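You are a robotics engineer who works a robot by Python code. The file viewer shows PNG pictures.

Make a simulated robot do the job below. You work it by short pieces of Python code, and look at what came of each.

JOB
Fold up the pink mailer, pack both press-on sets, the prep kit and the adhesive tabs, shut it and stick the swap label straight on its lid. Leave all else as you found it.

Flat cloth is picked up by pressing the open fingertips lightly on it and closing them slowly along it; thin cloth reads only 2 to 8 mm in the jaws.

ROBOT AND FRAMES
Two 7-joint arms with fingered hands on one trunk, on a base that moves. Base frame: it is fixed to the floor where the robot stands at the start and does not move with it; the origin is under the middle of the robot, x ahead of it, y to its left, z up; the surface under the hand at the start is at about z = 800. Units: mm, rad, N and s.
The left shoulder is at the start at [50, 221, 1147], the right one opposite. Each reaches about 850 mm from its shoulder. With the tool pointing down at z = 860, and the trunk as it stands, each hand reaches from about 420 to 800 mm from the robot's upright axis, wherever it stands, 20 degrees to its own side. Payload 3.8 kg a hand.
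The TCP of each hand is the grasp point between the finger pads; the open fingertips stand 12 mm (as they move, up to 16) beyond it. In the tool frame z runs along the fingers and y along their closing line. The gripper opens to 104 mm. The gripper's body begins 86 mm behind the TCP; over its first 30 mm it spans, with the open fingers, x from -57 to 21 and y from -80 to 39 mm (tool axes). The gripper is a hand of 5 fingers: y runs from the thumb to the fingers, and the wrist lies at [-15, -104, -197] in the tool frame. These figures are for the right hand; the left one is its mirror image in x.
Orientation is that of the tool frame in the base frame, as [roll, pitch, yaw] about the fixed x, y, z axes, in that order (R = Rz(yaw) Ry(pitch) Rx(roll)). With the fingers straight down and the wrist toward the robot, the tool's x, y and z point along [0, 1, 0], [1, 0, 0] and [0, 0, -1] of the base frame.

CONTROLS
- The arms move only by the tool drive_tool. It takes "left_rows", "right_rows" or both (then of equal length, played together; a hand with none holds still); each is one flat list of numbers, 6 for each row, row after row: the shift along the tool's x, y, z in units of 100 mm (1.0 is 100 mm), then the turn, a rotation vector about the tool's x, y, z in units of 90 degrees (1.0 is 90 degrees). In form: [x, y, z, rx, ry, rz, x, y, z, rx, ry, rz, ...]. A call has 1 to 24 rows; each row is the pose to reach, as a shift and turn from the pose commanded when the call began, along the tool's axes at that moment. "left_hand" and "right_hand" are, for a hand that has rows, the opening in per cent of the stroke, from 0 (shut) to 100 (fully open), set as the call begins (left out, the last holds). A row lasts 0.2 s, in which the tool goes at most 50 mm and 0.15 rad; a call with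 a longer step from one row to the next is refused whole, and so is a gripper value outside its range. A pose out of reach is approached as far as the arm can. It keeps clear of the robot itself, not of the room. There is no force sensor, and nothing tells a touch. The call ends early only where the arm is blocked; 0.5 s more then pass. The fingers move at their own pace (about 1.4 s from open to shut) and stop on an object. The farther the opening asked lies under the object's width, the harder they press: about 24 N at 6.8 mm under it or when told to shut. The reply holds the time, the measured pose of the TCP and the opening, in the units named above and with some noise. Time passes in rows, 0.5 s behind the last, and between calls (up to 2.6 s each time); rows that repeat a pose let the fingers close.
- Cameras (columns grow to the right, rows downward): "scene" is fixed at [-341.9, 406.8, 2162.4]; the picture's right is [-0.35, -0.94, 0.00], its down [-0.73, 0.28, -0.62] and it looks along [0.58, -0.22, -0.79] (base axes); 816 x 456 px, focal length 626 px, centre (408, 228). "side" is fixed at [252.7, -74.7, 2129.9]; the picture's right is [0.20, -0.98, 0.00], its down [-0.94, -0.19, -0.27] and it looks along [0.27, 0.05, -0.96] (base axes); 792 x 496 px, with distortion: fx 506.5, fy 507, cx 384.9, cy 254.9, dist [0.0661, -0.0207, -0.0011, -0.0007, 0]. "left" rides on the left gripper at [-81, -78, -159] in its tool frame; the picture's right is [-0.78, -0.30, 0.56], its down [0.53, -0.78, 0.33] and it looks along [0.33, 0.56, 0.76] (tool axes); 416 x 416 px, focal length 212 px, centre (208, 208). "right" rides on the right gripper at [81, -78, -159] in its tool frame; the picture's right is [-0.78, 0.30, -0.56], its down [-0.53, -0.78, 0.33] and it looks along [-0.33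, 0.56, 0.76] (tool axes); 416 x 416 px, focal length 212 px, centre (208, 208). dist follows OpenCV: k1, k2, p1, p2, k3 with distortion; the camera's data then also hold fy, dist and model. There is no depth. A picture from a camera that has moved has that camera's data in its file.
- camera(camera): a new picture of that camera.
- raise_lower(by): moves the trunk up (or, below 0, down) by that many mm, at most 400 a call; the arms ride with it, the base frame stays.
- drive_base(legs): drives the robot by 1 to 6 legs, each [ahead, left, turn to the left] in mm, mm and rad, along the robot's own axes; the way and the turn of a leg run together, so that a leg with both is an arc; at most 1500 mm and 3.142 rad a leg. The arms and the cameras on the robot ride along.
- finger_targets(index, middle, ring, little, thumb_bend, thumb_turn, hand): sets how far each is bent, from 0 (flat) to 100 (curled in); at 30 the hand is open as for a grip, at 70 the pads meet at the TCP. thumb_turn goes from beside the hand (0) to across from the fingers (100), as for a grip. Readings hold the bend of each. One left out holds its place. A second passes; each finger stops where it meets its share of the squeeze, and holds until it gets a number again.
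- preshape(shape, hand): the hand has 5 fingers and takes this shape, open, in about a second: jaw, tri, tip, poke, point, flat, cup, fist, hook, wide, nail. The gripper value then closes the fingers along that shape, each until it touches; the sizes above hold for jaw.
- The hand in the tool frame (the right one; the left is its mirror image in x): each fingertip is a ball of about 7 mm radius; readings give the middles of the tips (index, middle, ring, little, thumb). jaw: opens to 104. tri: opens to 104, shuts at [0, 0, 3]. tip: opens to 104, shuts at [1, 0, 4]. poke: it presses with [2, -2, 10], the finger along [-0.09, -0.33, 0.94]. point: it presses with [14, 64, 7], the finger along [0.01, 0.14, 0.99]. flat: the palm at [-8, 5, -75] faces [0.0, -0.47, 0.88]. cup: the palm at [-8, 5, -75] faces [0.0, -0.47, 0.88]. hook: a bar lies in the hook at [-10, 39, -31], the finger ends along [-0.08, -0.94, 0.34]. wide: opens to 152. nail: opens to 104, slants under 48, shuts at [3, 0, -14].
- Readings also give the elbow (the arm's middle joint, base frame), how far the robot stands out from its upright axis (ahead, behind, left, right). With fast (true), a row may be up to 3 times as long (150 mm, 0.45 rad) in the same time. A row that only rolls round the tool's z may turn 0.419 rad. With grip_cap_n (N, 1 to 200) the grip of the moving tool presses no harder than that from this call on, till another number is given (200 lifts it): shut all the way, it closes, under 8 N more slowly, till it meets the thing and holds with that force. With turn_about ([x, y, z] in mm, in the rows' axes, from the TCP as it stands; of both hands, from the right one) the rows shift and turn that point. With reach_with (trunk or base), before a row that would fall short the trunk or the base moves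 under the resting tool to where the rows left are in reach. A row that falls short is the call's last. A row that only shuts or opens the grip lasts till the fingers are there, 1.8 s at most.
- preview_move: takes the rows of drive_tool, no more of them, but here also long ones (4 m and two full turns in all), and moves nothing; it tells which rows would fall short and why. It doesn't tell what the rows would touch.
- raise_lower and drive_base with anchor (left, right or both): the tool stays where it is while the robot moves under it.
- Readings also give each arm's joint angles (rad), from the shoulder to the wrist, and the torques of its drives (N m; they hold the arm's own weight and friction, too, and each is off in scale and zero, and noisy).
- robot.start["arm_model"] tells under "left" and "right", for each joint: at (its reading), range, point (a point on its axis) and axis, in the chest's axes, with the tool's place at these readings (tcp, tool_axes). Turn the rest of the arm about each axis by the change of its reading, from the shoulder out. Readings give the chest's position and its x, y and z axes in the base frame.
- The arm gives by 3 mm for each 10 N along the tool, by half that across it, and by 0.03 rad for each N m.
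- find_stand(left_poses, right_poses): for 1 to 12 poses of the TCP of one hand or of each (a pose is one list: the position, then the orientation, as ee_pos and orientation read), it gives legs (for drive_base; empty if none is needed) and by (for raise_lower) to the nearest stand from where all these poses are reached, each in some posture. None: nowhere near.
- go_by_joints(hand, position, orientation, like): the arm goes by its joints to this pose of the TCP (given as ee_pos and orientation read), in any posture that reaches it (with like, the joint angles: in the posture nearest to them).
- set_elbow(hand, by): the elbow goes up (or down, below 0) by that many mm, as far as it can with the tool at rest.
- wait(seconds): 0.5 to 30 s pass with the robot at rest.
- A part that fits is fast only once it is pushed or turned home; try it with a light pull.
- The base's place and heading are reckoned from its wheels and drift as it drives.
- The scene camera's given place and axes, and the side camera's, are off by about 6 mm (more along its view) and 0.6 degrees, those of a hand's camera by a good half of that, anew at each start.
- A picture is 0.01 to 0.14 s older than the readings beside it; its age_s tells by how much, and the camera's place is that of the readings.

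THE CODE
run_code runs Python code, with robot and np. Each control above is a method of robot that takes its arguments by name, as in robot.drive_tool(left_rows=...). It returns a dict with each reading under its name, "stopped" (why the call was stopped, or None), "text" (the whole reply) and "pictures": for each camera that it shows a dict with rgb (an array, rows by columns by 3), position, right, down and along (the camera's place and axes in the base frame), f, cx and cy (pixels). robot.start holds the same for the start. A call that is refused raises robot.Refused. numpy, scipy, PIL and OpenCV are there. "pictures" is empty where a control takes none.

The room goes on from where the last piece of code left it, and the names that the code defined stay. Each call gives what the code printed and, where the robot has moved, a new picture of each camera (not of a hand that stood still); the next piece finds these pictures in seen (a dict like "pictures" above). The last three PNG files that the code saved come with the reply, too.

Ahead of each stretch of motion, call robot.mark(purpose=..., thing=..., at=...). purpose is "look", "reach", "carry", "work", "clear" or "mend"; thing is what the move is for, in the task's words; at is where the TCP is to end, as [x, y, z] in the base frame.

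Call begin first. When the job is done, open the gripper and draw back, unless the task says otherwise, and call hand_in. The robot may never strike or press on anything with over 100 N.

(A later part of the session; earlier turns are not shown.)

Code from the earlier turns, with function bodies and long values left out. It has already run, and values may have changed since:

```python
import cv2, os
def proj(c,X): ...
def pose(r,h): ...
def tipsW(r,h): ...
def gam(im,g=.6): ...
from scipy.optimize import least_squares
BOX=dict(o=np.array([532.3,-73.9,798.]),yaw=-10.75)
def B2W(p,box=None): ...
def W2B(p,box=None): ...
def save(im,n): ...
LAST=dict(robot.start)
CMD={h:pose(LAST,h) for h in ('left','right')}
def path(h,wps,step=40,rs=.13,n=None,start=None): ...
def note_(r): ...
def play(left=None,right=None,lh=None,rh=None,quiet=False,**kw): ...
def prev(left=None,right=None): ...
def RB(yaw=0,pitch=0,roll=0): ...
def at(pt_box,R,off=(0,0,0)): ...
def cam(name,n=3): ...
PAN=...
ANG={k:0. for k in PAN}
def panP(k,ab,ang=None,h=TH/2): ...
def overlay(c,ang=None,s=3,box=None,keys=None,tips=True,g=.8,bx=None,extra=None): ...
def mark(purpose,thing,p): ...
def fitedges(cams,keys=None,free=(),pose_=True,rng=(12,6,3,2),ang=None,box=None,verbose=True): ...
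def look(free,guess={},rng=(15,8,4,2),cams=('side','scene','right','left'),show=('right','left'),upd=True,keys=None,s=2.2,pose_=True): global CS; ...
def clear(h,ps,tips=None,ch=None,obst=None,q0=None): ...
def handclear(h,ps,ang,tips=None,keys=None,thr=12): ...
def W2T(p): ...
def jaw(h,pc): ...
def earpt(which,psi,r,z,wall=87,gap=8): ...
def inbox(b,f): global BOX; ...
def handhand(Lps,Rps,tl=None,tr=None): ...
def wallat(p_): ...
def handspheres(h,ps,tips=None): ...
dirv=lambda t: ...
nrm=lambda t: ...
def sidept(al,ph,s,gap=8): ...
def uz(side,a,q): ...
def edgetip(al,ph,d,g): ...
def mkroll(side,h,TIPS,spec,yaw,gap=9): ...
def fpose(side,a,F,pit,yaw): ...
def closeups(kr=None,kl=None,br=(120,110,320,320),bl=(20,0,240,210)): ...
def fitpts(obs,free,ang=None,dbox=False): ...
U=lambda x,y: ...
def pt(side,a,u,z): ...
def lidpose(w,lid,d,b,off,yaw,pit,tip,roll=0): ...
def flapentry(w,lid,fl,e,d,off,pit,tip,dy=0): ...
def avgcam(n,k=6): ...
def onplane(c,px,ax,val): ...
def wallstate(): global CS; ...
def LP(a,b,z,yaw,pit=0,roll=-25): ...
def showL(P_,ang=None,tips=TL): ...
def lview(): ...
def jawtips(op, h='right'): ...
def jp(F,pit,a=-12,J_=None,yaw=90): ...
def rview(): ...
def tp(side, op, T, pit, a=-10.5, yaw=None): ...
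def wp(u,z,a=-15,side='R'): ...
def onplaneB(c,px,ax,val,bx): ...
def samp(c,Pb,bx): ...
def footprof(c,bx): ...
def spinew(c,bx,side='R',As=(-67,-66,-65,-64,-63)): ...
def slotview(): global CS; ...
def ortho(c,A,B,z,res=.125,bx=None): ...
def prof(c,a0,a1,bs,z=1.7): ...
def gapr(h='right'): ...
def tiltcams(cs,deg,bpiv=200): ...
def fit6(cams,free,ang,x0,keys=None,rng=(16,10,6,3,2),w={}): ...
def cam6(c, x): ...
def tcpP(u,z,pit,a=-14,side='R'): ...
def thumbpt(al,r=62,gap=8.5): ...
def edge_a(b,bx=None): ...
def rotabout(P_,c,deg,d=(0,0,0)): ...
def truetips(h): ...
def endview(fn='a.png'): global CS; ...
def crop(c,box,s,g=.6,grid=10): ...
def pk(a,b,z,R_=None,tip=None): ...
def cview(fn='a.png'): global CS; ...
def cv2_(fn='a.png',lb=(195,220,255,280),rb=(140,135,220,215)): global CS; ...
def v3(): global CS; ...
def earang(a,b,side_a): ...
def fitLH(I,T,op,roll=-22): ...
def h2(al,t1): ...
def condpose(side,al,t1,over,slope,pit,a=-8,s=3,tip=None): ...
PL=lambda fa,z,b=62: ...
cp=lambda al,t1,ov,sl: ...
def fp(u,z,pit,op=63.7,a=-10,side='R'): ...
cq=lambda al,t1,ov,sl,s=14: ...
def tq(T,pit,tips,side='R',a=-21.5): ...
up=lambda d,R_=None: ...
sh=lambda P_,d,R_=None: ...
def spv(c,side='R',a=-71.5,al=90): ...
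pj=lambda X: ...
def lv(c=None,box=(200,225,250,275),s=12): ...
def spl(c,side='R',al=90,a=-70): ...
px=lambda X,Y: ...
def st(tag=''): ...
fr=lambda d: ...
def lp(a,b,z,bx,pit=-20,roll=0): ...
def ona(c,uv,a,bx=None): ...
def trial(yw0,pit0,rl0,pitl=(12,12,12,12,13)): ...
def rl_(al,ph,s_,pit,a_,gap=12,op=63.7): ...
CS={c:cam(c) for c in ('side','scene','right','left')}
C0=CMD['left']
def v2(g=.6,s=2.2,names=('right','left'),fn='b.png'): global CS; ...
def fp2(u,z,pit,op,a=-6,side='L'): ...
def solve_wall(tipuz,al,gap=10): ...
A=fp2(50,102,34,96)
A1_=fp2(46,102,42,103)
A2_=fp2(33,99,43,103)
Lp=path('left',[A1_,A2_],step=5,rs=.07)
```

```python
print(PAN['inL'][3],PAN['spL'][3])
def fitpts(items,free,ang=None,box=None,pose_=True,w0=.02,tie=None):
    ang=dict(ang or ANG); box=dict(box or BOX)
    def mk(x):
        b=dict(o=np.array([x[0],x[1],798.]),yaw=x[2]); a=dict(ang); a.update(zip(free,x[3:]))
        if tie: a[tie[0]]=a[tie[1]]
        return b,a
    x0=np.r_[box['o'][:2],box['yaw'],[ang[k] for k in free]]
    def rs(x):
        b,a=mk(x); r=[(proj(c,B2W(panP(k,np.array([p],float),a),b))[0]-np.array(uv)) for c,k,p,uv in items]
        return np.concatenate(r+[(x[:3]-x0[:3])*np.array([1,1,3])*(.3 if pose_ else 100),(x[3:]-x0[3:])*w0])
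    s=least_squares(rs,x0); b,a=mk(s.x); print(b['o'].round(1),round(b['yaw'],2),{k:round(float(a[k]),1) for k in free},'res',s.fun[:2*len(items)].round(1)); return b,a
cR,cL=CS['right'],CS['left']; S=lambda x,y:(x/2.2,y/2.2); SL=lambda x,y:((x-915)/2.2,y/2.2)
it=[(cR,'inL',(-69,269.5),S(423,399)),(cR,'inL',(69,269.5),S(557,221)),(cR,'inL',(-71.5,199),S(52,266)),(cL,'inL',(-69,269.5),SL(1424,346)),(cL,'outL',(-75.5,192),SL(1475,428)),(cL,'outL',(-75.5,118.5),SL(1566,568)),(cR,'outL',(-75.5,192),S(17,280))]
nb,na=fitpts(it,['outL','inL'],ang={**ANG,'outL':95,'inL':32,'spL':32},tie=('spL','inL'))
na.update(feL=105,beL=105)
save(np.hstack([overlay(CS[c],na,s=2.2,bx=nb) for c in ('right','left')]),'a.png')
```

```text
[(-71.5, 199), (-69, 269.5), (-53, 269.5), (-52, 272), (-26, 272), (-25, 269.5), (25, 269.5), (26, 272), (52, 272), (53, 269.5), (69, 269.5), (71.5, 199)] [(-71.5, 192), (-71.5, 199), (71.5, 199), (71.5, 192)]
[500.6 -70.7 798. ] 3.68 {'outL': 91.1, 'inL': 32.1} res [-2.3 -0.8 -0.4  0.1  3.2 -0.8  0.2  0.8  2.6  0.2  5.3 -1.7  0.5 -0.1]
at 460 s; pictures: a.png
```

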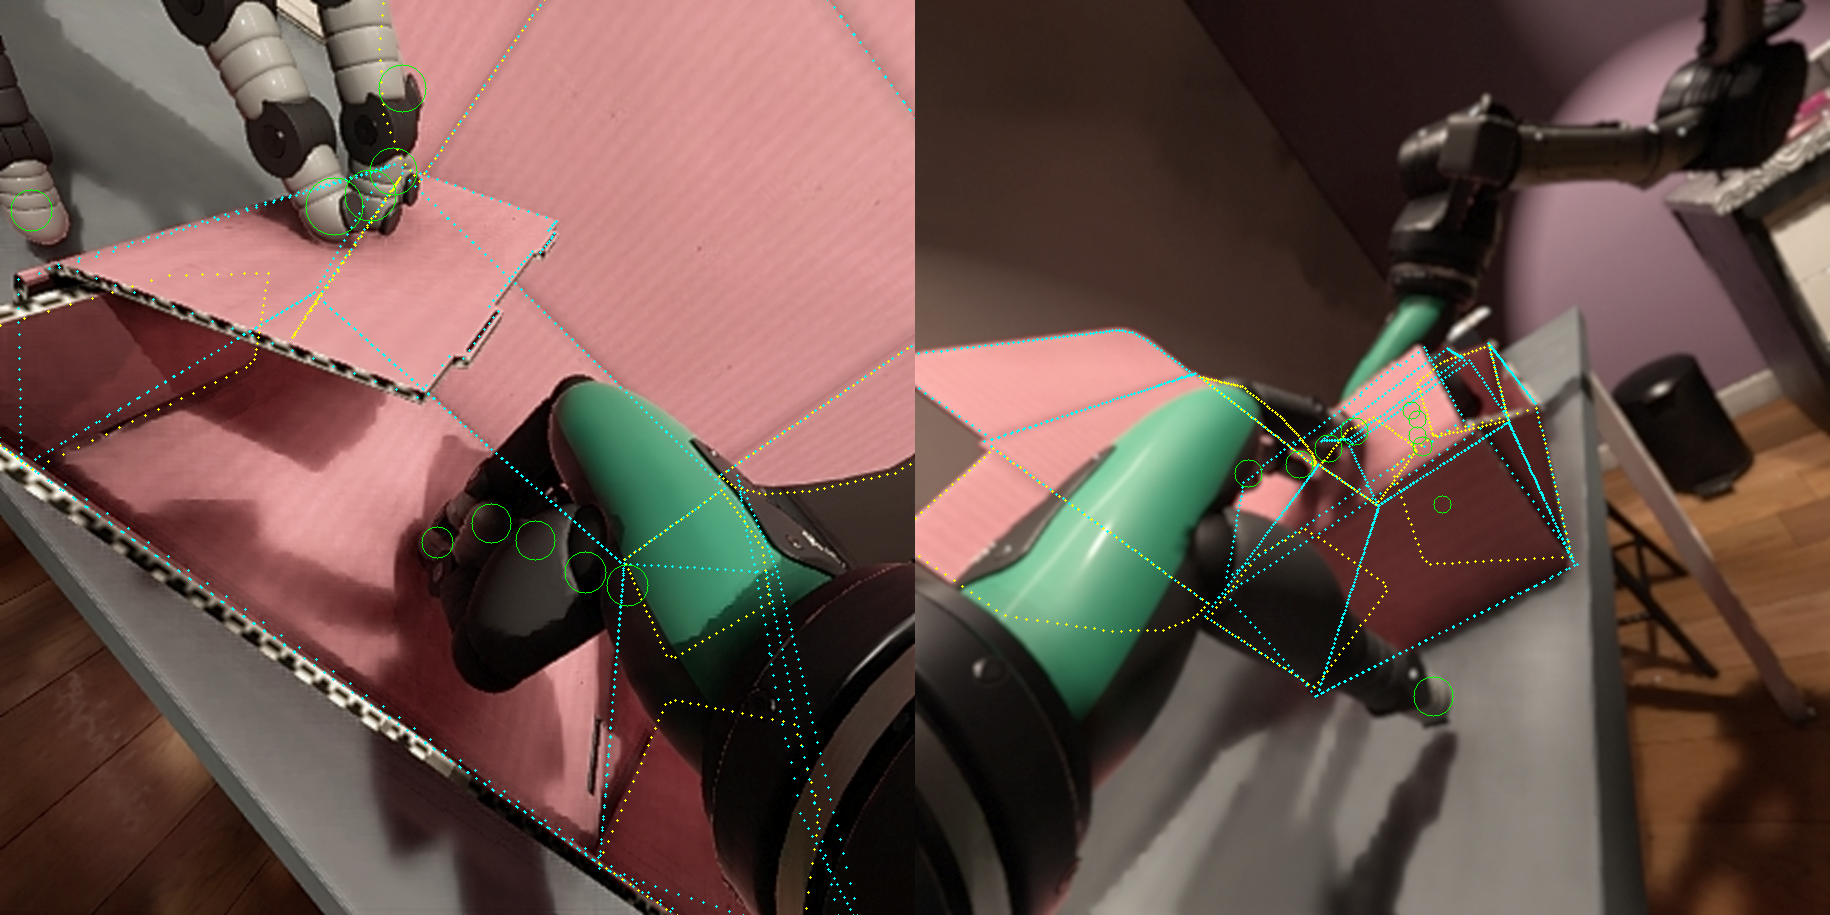

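```python
cR,cL=avgcam('right',8),avgcam('left',8)
save(np.hstack([crop(cR,(0,100,130,230),7,.4),crop(cL,(215,150,305,280),7,.45)]),'a.png')
save(np.hstack([crop(cR,(240,290,320,416),7,.4),crop(avgcam('side',8),(335,250,425,376),7,.7)]),'b.png')
```

```text
at 460 s; pictures: a.png, b.png
```

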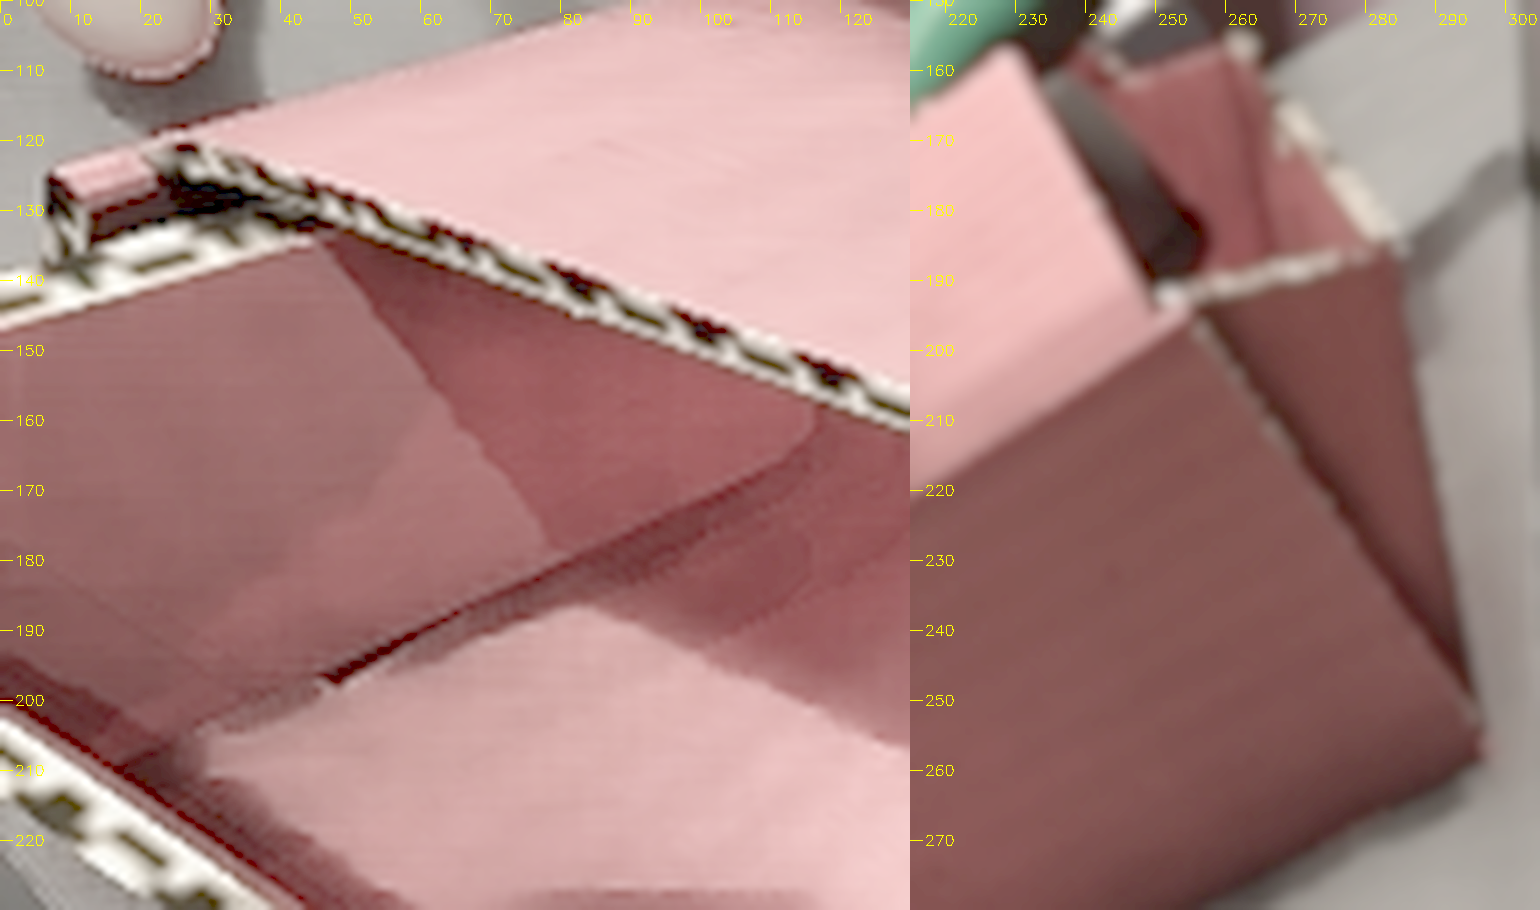

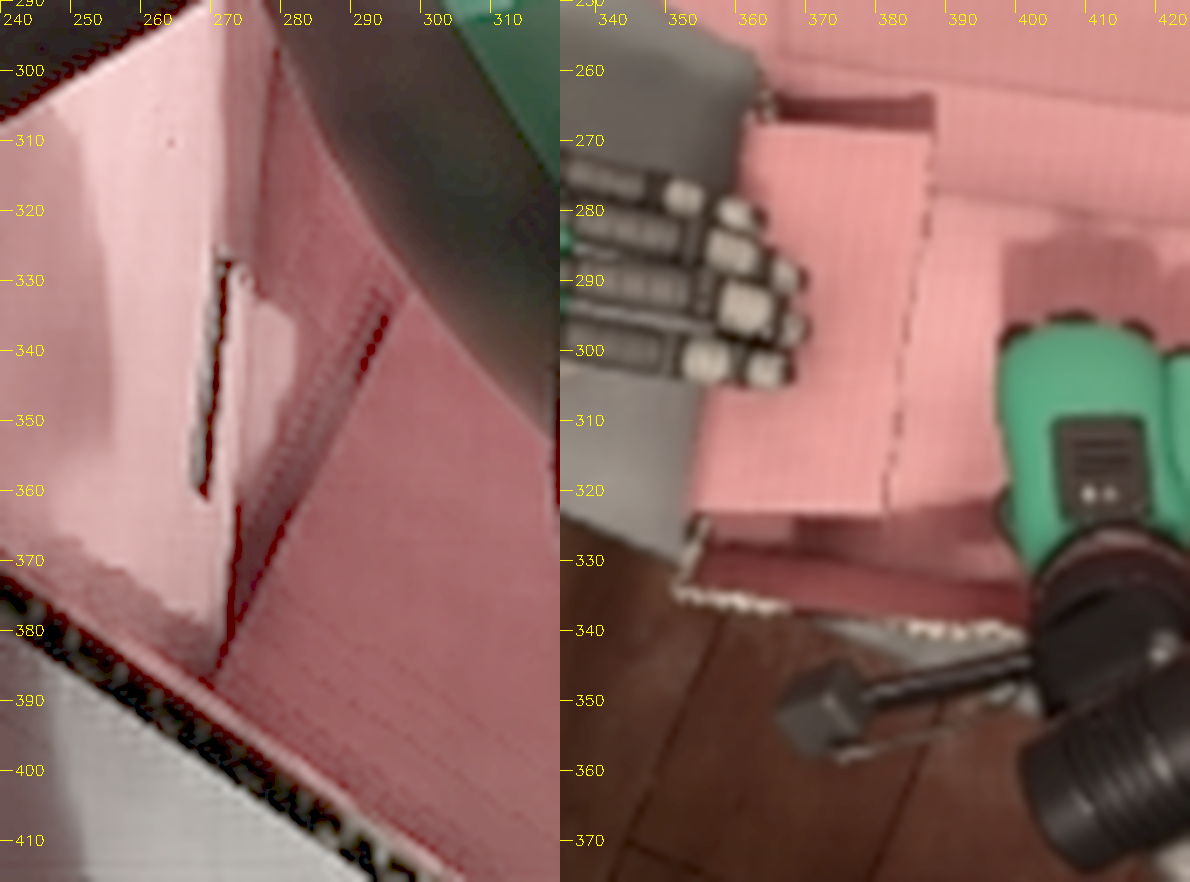

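```python
print(PAN['base'][3])
it=[(cR,'inL',(-69,269.5),S(423,399)),(cR,'inL',(69,269.5),S(557,221)),(cR,'inL',(-71.5,199),(24,122)),(cR,'outL',(-75.5,192),(9,127)),
    (cR,'base',(-53,-111.9),(268.8,361)),(cR,'base',(-25,-111.9),(272,327)),(cR,'base',(-74.2,-116.5),(270,387)),(cR,'base',(-53,111.9),(46,197.5)),(cR,'feL',(-77,182),(111,165))]
nb,na=fitpts(it,['outL','inL','feL'],ang={**ANG,'outL':95,'inL':32,'spL':32,'feL':105,'front':71},tie=('spL','inL'))
it2=[(cL,'inL',(-69,269.5),(228.5,156.5)),(cL,'outL',(-75.5,192),(255,194)),(cL,'outL',(-75.5,118.5),(296.5,257)),(cL,'inL',(-71.5,199),(248,194))]
nb2,na2=fitpts(it2,['outL','inL'],ang=na,box=nb,tie=('spL','inL'))
```

```text
[(-74.2, -118.5), (74.2, -118.5), (74.2, 118.5), (-74.2, 118.5)]
[500.5 -68.3 798. ] 3.98 {'outL': 93.0, 'inL': 31.0, 'feL': 105.4} res [-1.7 -0.2 -0.6 -0.4  2.5 -0.5 -1.2  1.4 -0.5 -2.8 -0.5 -0.1 -0.7  2.5
  1.3  0.3 -1.4  1. ]
[502.9 -72.2 798. ] 3.48 {'outL': 91.7, 'inL': 30.2} res [-0.3  0.3 -0.5  1.7  1.8 -0.  -1.  -2.1]
at 460 s; pictures: none, as the robot has not moved
```

```python
BOX.update(o=np.array([500.8,-68.8,798.]),yaw=3.8)
print(W2B(tipsW(LAST,'left')).round(1))
Lp=path('left',[fp2(26,95.5,41,103,-4),fp2(22,92,39,103,-4)],step=4,rs=.04); print(len(Lp),W2B(Lp[-1][0]+jawtips(103,'left')@Lp[-1][1].T).round(0))
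r=play(left=Lp)
v2()
```

```text
[[-23.8  90.  100.4]
 [ -7.6  89.1 101.1]
 [  9.1  91.8 103.1]
 [ 25.8 105.8 115.7]
 [-17.1 177.1  21.2]]
3 [[-21.  96.  92.]
 [ -4.  96.  92.]
 [ 13.  98.  95.]
 [ 28. 109. 107.]
 [-15. 190.  18.]]
["left joints allow a turn about the tool's z of: [2.094, -0.873]"]
left box [-17.8 144.   58.8] err(box ax) [-2.8 -0.2  1.6] rot [-0.5 -0.3 -0.5] open 105.9 q [ 0.88  0.91 -1.04  1.58  2.48 -0.92 -1.6 ] tq [8.41, 6.16, 2.82, 2.45, -0.54, -0.23, 0.19]
   tips box [[-23.5, 96.3, 93.8], [-7.6, 95.0, 94.9], [9.3, 98.3, 96.8], [25.8, 111.6, 110.4], [-17.3, 188.4, 20.4]] bend [30.0, 29.0, 30.0, 31.0, 34.0, 97.0]
at 462 s; pictures: scene, left, side, b.png
```

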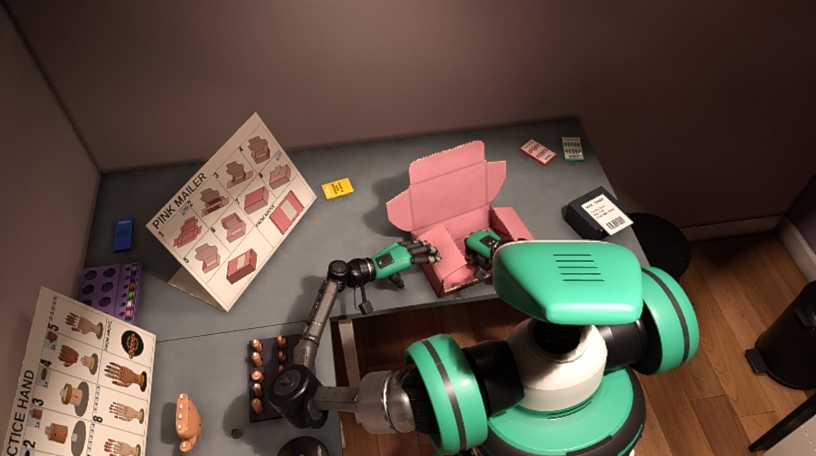

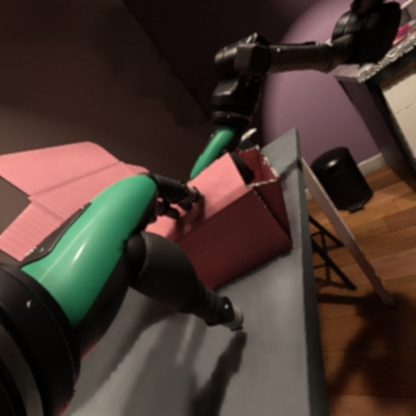

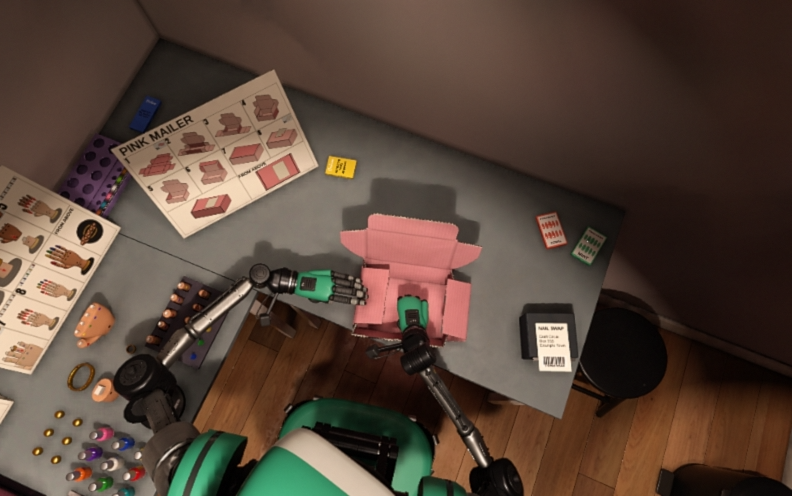

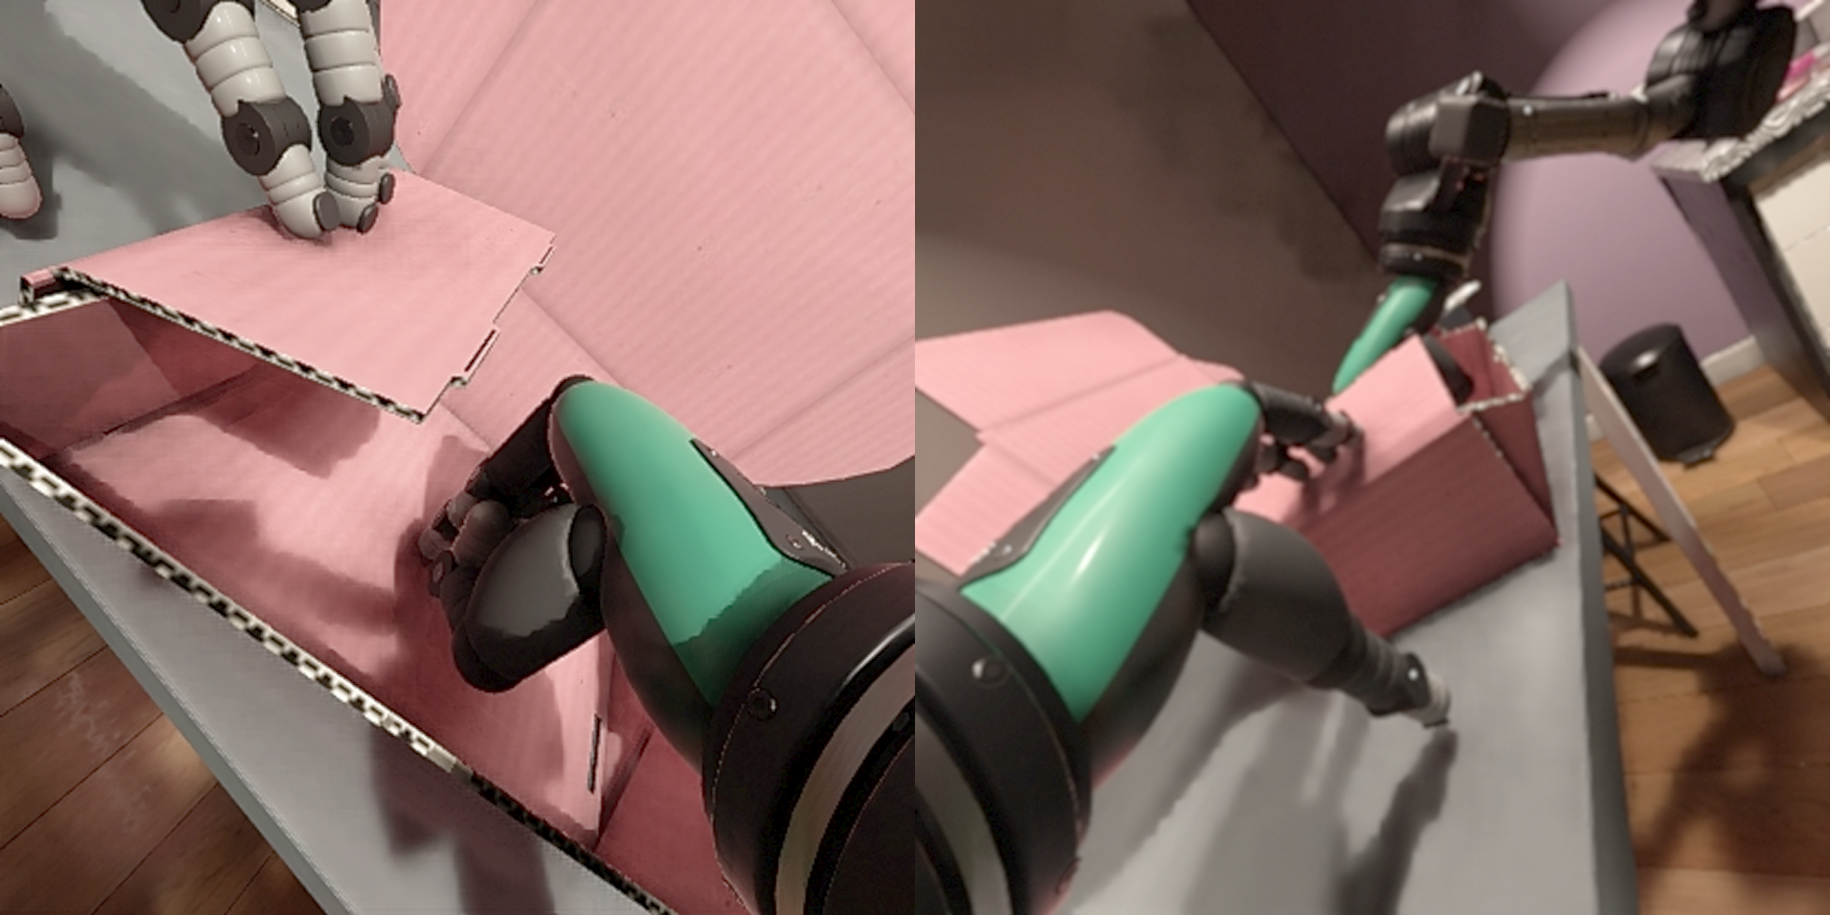

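```python
T90=jawtips(137,'left'); print(T90.round(1))
POKR=np.array(LAST['right_fingertips']); tipnow=W2B(tipsW(LAST,'right'))[0]; print(tipnow, W2B(CMD['right'][0]+CMD['right'][1]@POKR[0]).round(1))
tc=W2B(CMD['right'][0]+CMD['right'][1]@POKR[0])
An2=at(tc,RB(10,12,13),POKR[0])
A0={**ANG,'outL':96,'spL':34,'inL':34,'outR':55,'spR':52,'inR':55}
print('right',handclear('right',An2,A0,thr=25))
for (u,z,pit,al,tot) in [(45,108,30,96,152),(70,112,20,96,158),(88,108,16,96,160),(97,95,15,96,165),(84,89,15,86,170),(85,63,11,86,190),(78,41,5,86,208)]:
    P_=fp2(u,z,pit,137,-3); ph=tot-al; tb=W2B(P_[0]+T90@P_[1].T)
    print((u,z,pit),'thumb',(118.5-tb[4,1]).round(),tb[4,2].round(),handclear('left',P_,{**A0,'outL':al,'spL':ph/2,'inL':ph/2},T90,keys=['inL','spL','outL','lid','flL','back'],thr=14),'hh',handhand([P_],[An2],T90,None))
C,r_=handspheres('left',(np.zeros(3),np.eye(3)),T90); print(np.c_[C,r_][18:30].round(0))
```

```text
[[ -6.   76.   -8.3]
 [ 11.   76.   -7.8]
 [ 28.   77.  -11.8]
 [ 43.   76.  -27.8]
 [ -0.  -77.   -9.3]]
[-11.91105311  -1.21148129  11.3640476 ] [-11.4  -2.9   6.1]
right {'base': (-3.8, 18), 'front': (19.9, 12), 'inR': (-1.7, 11)}
(45, 108, 30) thumb -88.0 32.0 {'inL': (-0.2, 23)} hh 66
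(70, 112, 20) thumb -74.0 61.0 {'inL': (-1.2, 23)} hh 44
(88, 108, 16) thumb -59.0 67.0 {'inL': (1.2, 18)} hh 27
(97, 95, 15) thumb -51.0 56.0 {'inL': (-0.4, 19)} hh 13
(84, 89, 15) thumb -64.0 50.0 {'inL': (-1.3, 24)} hh 24
(85, 63, 11) thumb -65.0 35.0 {'inL': (-0.8, 24)} hh 22
(78, 41, 5) thumb -75.0 29.0 {'inL': (0.4, 24)} hh 28
[[ -6.  76.  -8.   8.]
 [ -8.  66. -22.   8.]
 [ -9.  57. -36.   9.]
 [-10.  48. -50.  10.]
 [-12.  38. -64.  10.]
 [ 11.  76.  -8.   8.]
 [ 11.  67. -22.   8.]
 [ 11.  58. -35.   9.]
 [ 11.  49. -49.  10.]
 [ 11.  40. -63.  10.]
 [ 28.  77. -12.   8.]
 [ 28.  67. -25.   8.]]
at 462 s; pictures: none, as the robot has not moved
```

```python
An2=at(tc+[0,0,-1],RB(10,12,10),POKR[0])
Lp=path('left',[fp2(45,104,31,137,-2),fp2(70,110,21,137,-2),fp2(88,106,16,137,-2)],step=16,rs=.09); print(len(Lp))
Rp=path('right',[An2],n=4)
mark('mend','left side wall',Lp[-1])
r=play(left=Lp,right=Rp,lh=90)
v2()
```

```text
5
["left joints allow a turn about the tool's z of: [2.443, -3.316]", "right joints allow a turn about the tool's z of: [1.571, -3.84]"]
left box [-13.5 101.6  76.8] err(box ax) [-0.5  0.4 -0.2] rot [ 0.2  0.1 -0.4] open 138.8 q [ 1.26  0.82 -1.32  1.72  1.96 -0.86 -0.93] tq [12.83, 1.73, 6.07, 3.42, 0.36, 0.51, 0.29]
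   tips box [[-19.9, 32.1, 104.9], [-2.9, 30.3, 105.0], [14.5, 31.9, 108.5], [30.4, 40.3, 126.2], [-13.1, 177.3, 64.0]] bend [20.0, 21.0, 19.0, 10.0, 0.0, 100.0]
right box [-13.2  -5.5  14.3] err(box ax) [-0.2  0.   6.4] rot [ 1.7 -0.8  0.1] open 0.1 q [ 0.28  0.56 -0.54  2.11  0.28 -1.04  0.63] tq [2.38, 3.19, 1.44, 1.32, 0.33, -0.6, -0.22]
   tips box [[-10.6, -2.8, 11.4], [-24.5, -24.9, 56.8], [-27.2, -43.6, 59.6], [-25.8, -57.2, 63.5], [-25.6, -9.5, 53.9]] bend [70.0, 93.0, 95.0, 96.0, 100.0, 100.0]
at 463 s; pictures: scene, right, left, side, b.png
```

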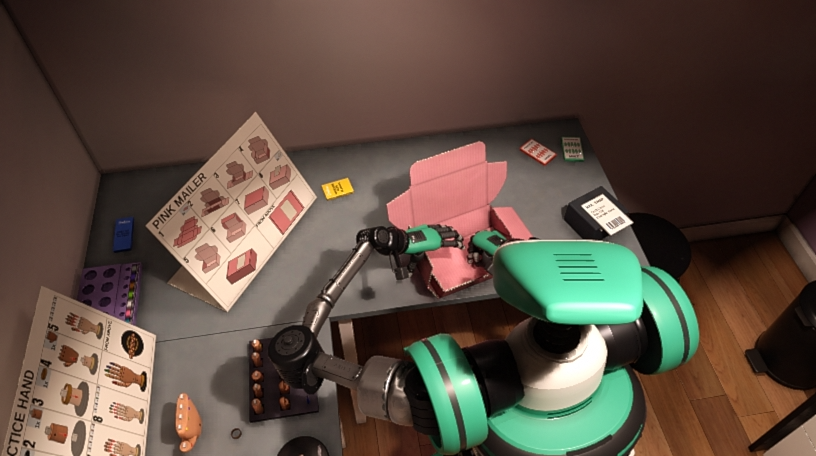

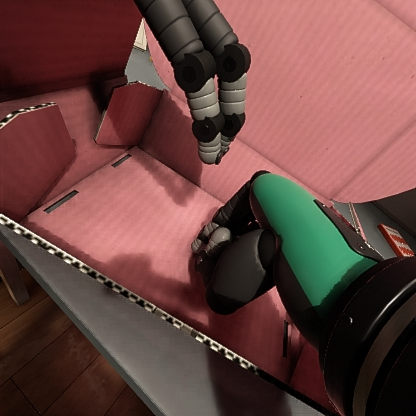

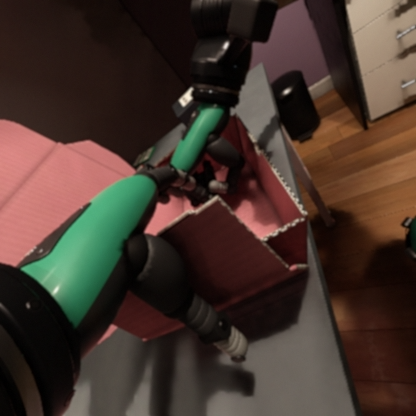

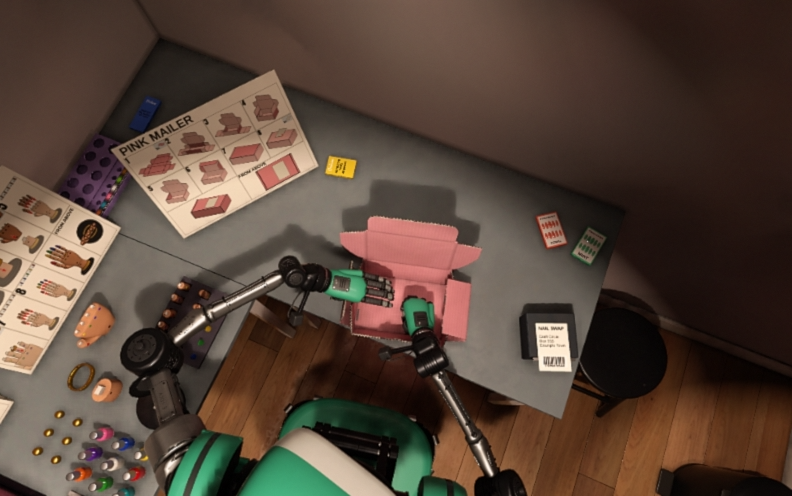

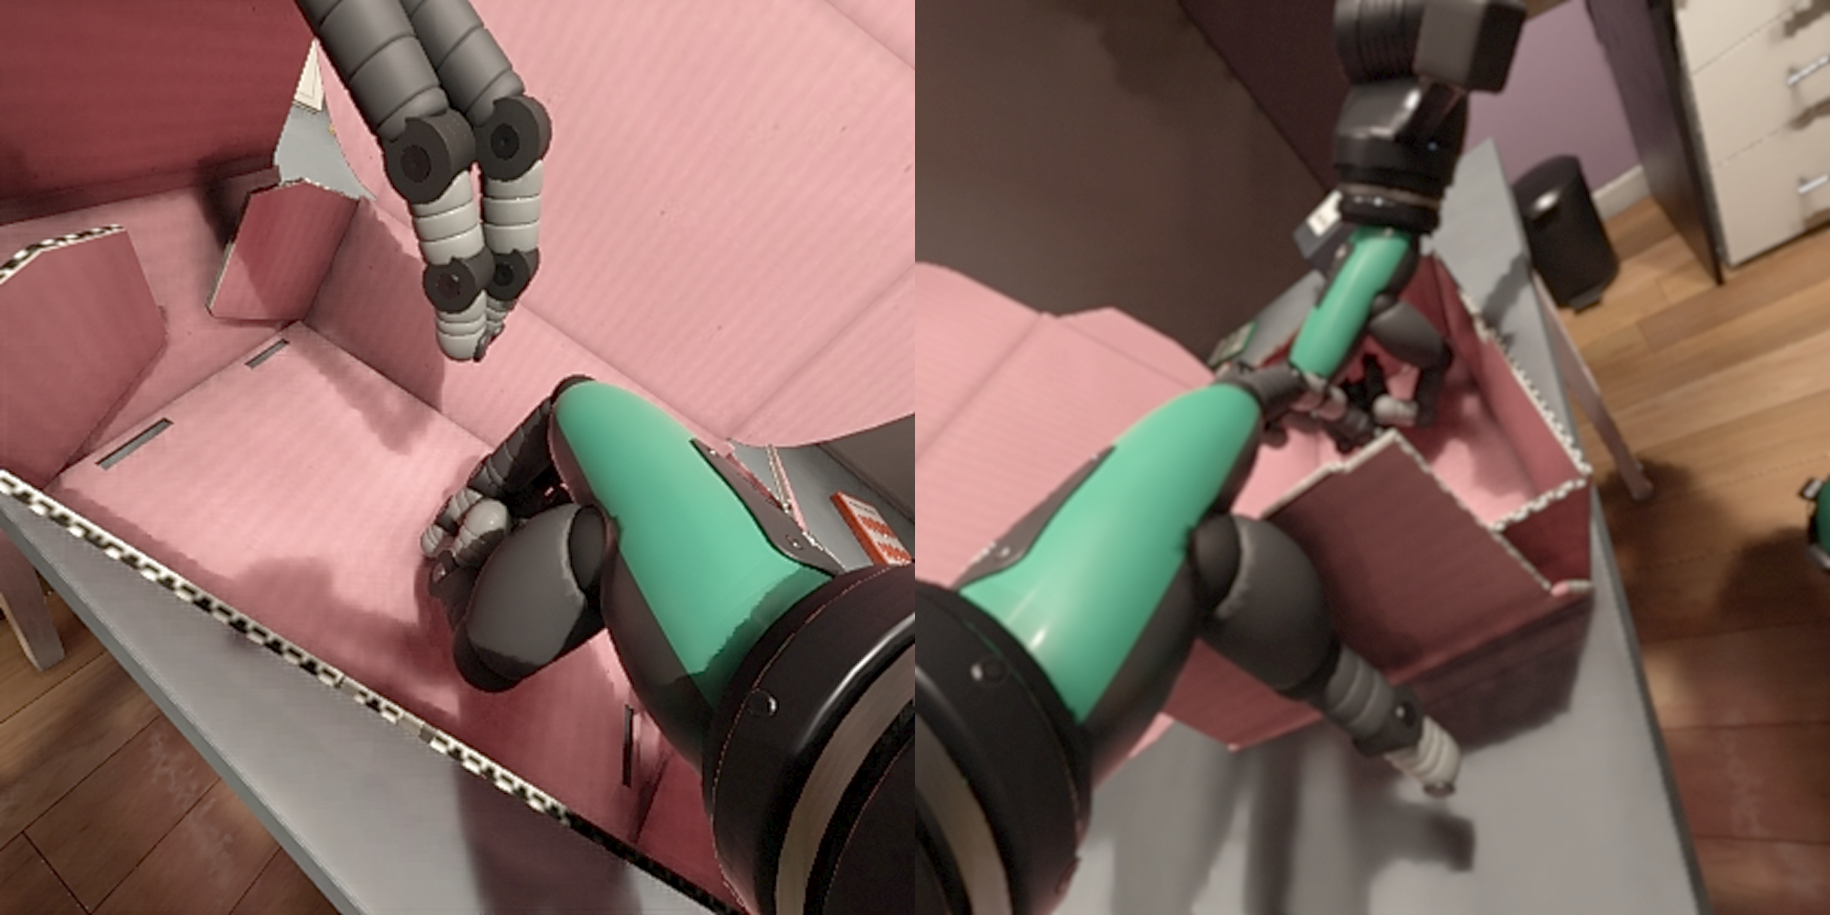

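```python
nb,na=fitedges(list(CS.values()),free=['front','back','feL','beL','outL','inL','lid'],ang={**ANG,'outL':60,'spL':22,'inL':22,'feL':85,'beL':85,'front':71,'back':72},keys=['base','front','back','lid','feL','beL','outL','inL','flL'],rng=(12,8,4,2)); BOX.update(nb); ANG.update(na)
save(np.hstack([overlay(CS[c],s=2.2) for c in ('right','left')]),'a.png')
T52=jawtips(79,'right')
for pit in (0,-10,-20):
    for a_ in (-40,-30,-22,-10):
        P_=at((a_,-25,12.5),RB(0,pit,0),T52[1]); print(pit,a_,[handclear('right',P_,{**ANG,'front':f},T52,keys=['front'],thr=30).get('front') for f in (72,80,88)],W2B(P_[0]+P_[1]@T52[4]).round())
print(handclear('left',pose(LAST,'left'),ANG,thr=10))
```

```text
fit [499.4 -66.8 798. ] 3.68 {'front': np.float64(74.4), 'back': np.float64(71.8), 'feL': np.float64(79.4), 'beL': np.float64(81.3), 'outL': np.float64(66.8), 'inL': np.float64(11.7), 'lid': np.float64(7.3)} n [68, 37, 56, 42] med 0.37
0 -40 [(16.7, 41), (14.3, 5), (11.5, 1)] [-135.  -14.   14.]
0 -30 [(8.1, 41), (15.7, 41), (13.2, 1)] [-125.  -14.   14.]
0 -22 [(2.7, 41), (8.3, 41), (16.8, 5)] [-117.  -14.   14.]
0 -10 [(-7.3, 40), (-0.4, 41), (6.2, 41)] [-105.  -14.   14.]
-10 -40 [(9.9, 40), (19.6, 40), (20.2, 1)] [-133.  -14.   30.]
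-10 -30 [(0.2, 40), (9.6, 40), (19.5, 41)] [-123.  -14.   30.]
-10 -22 [(-6.6, 40), (1.6, 40), (11.8, 40)] [-115.  -14.   30.]
-10 -10 [(-5.6, 39), (-9.4, 40), (-0.2, 40)] [-103.  -14.   30.]
-20 -40 [(7.3, 40), (12.0, 40), (20.4, 40)] [-129.  -14.   46.]
-20 -30 [(1.3, 39), (5.1, 40), (11.6, 40)] [-119.  -14.   46.]
-20 -22 [(-6.3, 39), (2.9, 40), (5.5, 40)] [-111.  -14.   46.]
-20 -10 [(-1.3, 39), (-8.5, 39), (0.8, 39)] [-99. -14.  46.]
{'inL': (2.7, 10)}
at 463 s; pictures: a.png
```

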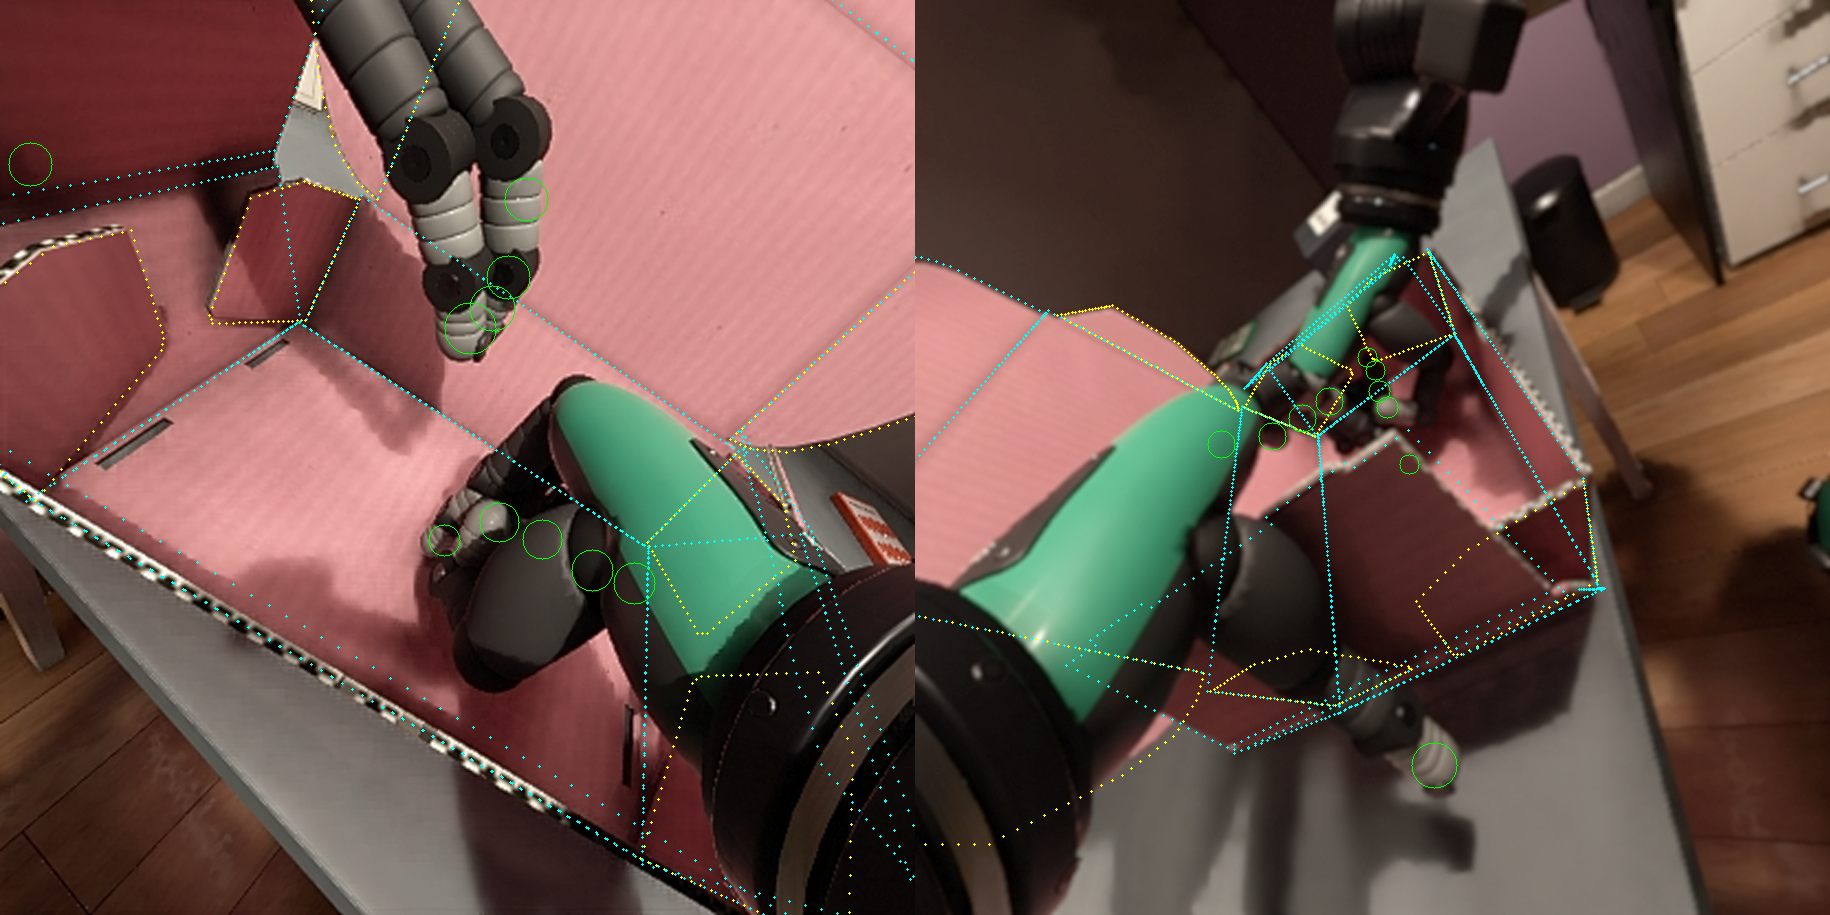

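```python
Aopen={**ANG,'outL':62,'spL':19,'inL':19,'outR':55,'spR':52,'inR':55}
Lp=path('left',[fp2(72,148,18,137,-2),fp2(20,188,24,137,-2)],step=32); print([handclear('left',P_,Aopen,T90,thr=6) for P_ in Lp])
RH=RB(0,-14,0); AnF=at((-10,-27,12.5),RH,T52[1])
Rp=path('right',[sh(CMD['right'],(0,2,30),RB(8,8,6)),sh(AnF,(-6,4,78))],step=28); print(len(Lp),len(Rp),[handclear('right',P_,Aopen,thr=8) for P_ in Rp],handhand(Lp,Rp,T90,None))
o=clear('right',Rp+path('right',[AnF],start=Rp[-1]),tips=T52); prev(left=Lp,right=Rp+[AnF])
mark('mend','front wall and left side wall',Rp[-1])
r=play(left=Lp,right=Rp)
note_(robot.finger_targets(index=40,middle=40,ring=39,little=42,thumb_bend=4,thumb_turn=100,hand='right')); print(LAST['right_fingertips'],LAST['right_bend'])
nb,na=look(['front','back','feL','beL','outL','inL','lid'],guess={'outL':58,'spL':19,'inL':19},keys=['base','front','back','lid','feL','beL','outL','inL','flL'],rng=(12,8,4,2))
```

```text
[{}, {}, {}, {}]
4 5 [{}, {}, {}, {}, {}] 19
right n 7 ikerr 2.6 q [ 0.58  0.41 -0.64  2.03  0.37 -1.78  0.7 ] elbow [ 187. -321.  909.] min elbow z 899 {('table', 'hand'): (4, 6, 23)}
every row is in reach
["left joints allow a turn about the tool's z of: [2.443, -0.698]", "right joints allow a turn about the tool's z of: [2.443, -3.665]"]
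left box [-14.7 164.2 148.2] err(box ax) [-1.7 -0.3 -1.3] rot [ 0.4  0.1 -0.1] open 138.8 q [ 1.23  1.04 -1.16  1.79  2.22 -0.95 -1.09] tq [11.69, 4.5, 6.12, 2.83, 0.65, 0.44, 0.22]
   tips box [[-20.7, 99.1, 185.5], [-3.7, 97.5, 185.8], [13.7, 99.6, 189.0], [29.5, 110.4, 205.5], [-14.7, 237.4, 125.3]] bend [20.0, 21.0, 19.0, 9.0, 0.0, 100.0]
right box [-61.9 -14.  107.6] err(box ax) [-2.  -2.  -1.2] rot [1.3 0.1 0.3] open 0.1 q [ 0.7   0.38 -0.58  2.12  0.49 -1.98  0.73] tq [10.14, 0.17, 5.22, 4.21, -0.25, 0.4, -0.08]
   tips box [[-63.1, -12.2, 104.9], [-54.2, -23.2, 154.1], [-56.6, -40.4, 162.1], [-54.4, -53.1, 168.1], [-54.4, -8.7, 148.0]] bend [71.0, 93.0, 95.0, 96.0, 100.0, 100.0]
[[4.8, 19.6, 8.1], [-9.9, 10.7, -21.7], [-27.0, 2.6, -28.3], [-38.9, 1.2, -40.0], [7.2, -30.5, -3.9]] [54.0, 76.0, 79.0, 81.0, 50.0, 98.0]
fit [504. -66. 798.] 3.73 {'front': np.float64(71.0), 'back': np.float64(74.9), 'feL': np.float64(76.7), 'beL': np.float64(77.4), 'outL': np.float64(51.4), 'inL': np.float64(16.6), 'lid': np.float64(4.7)} n [99, 34, 45, 70] med 0.38
at 467 s; pictures: scene, right, left, side, a.png
```

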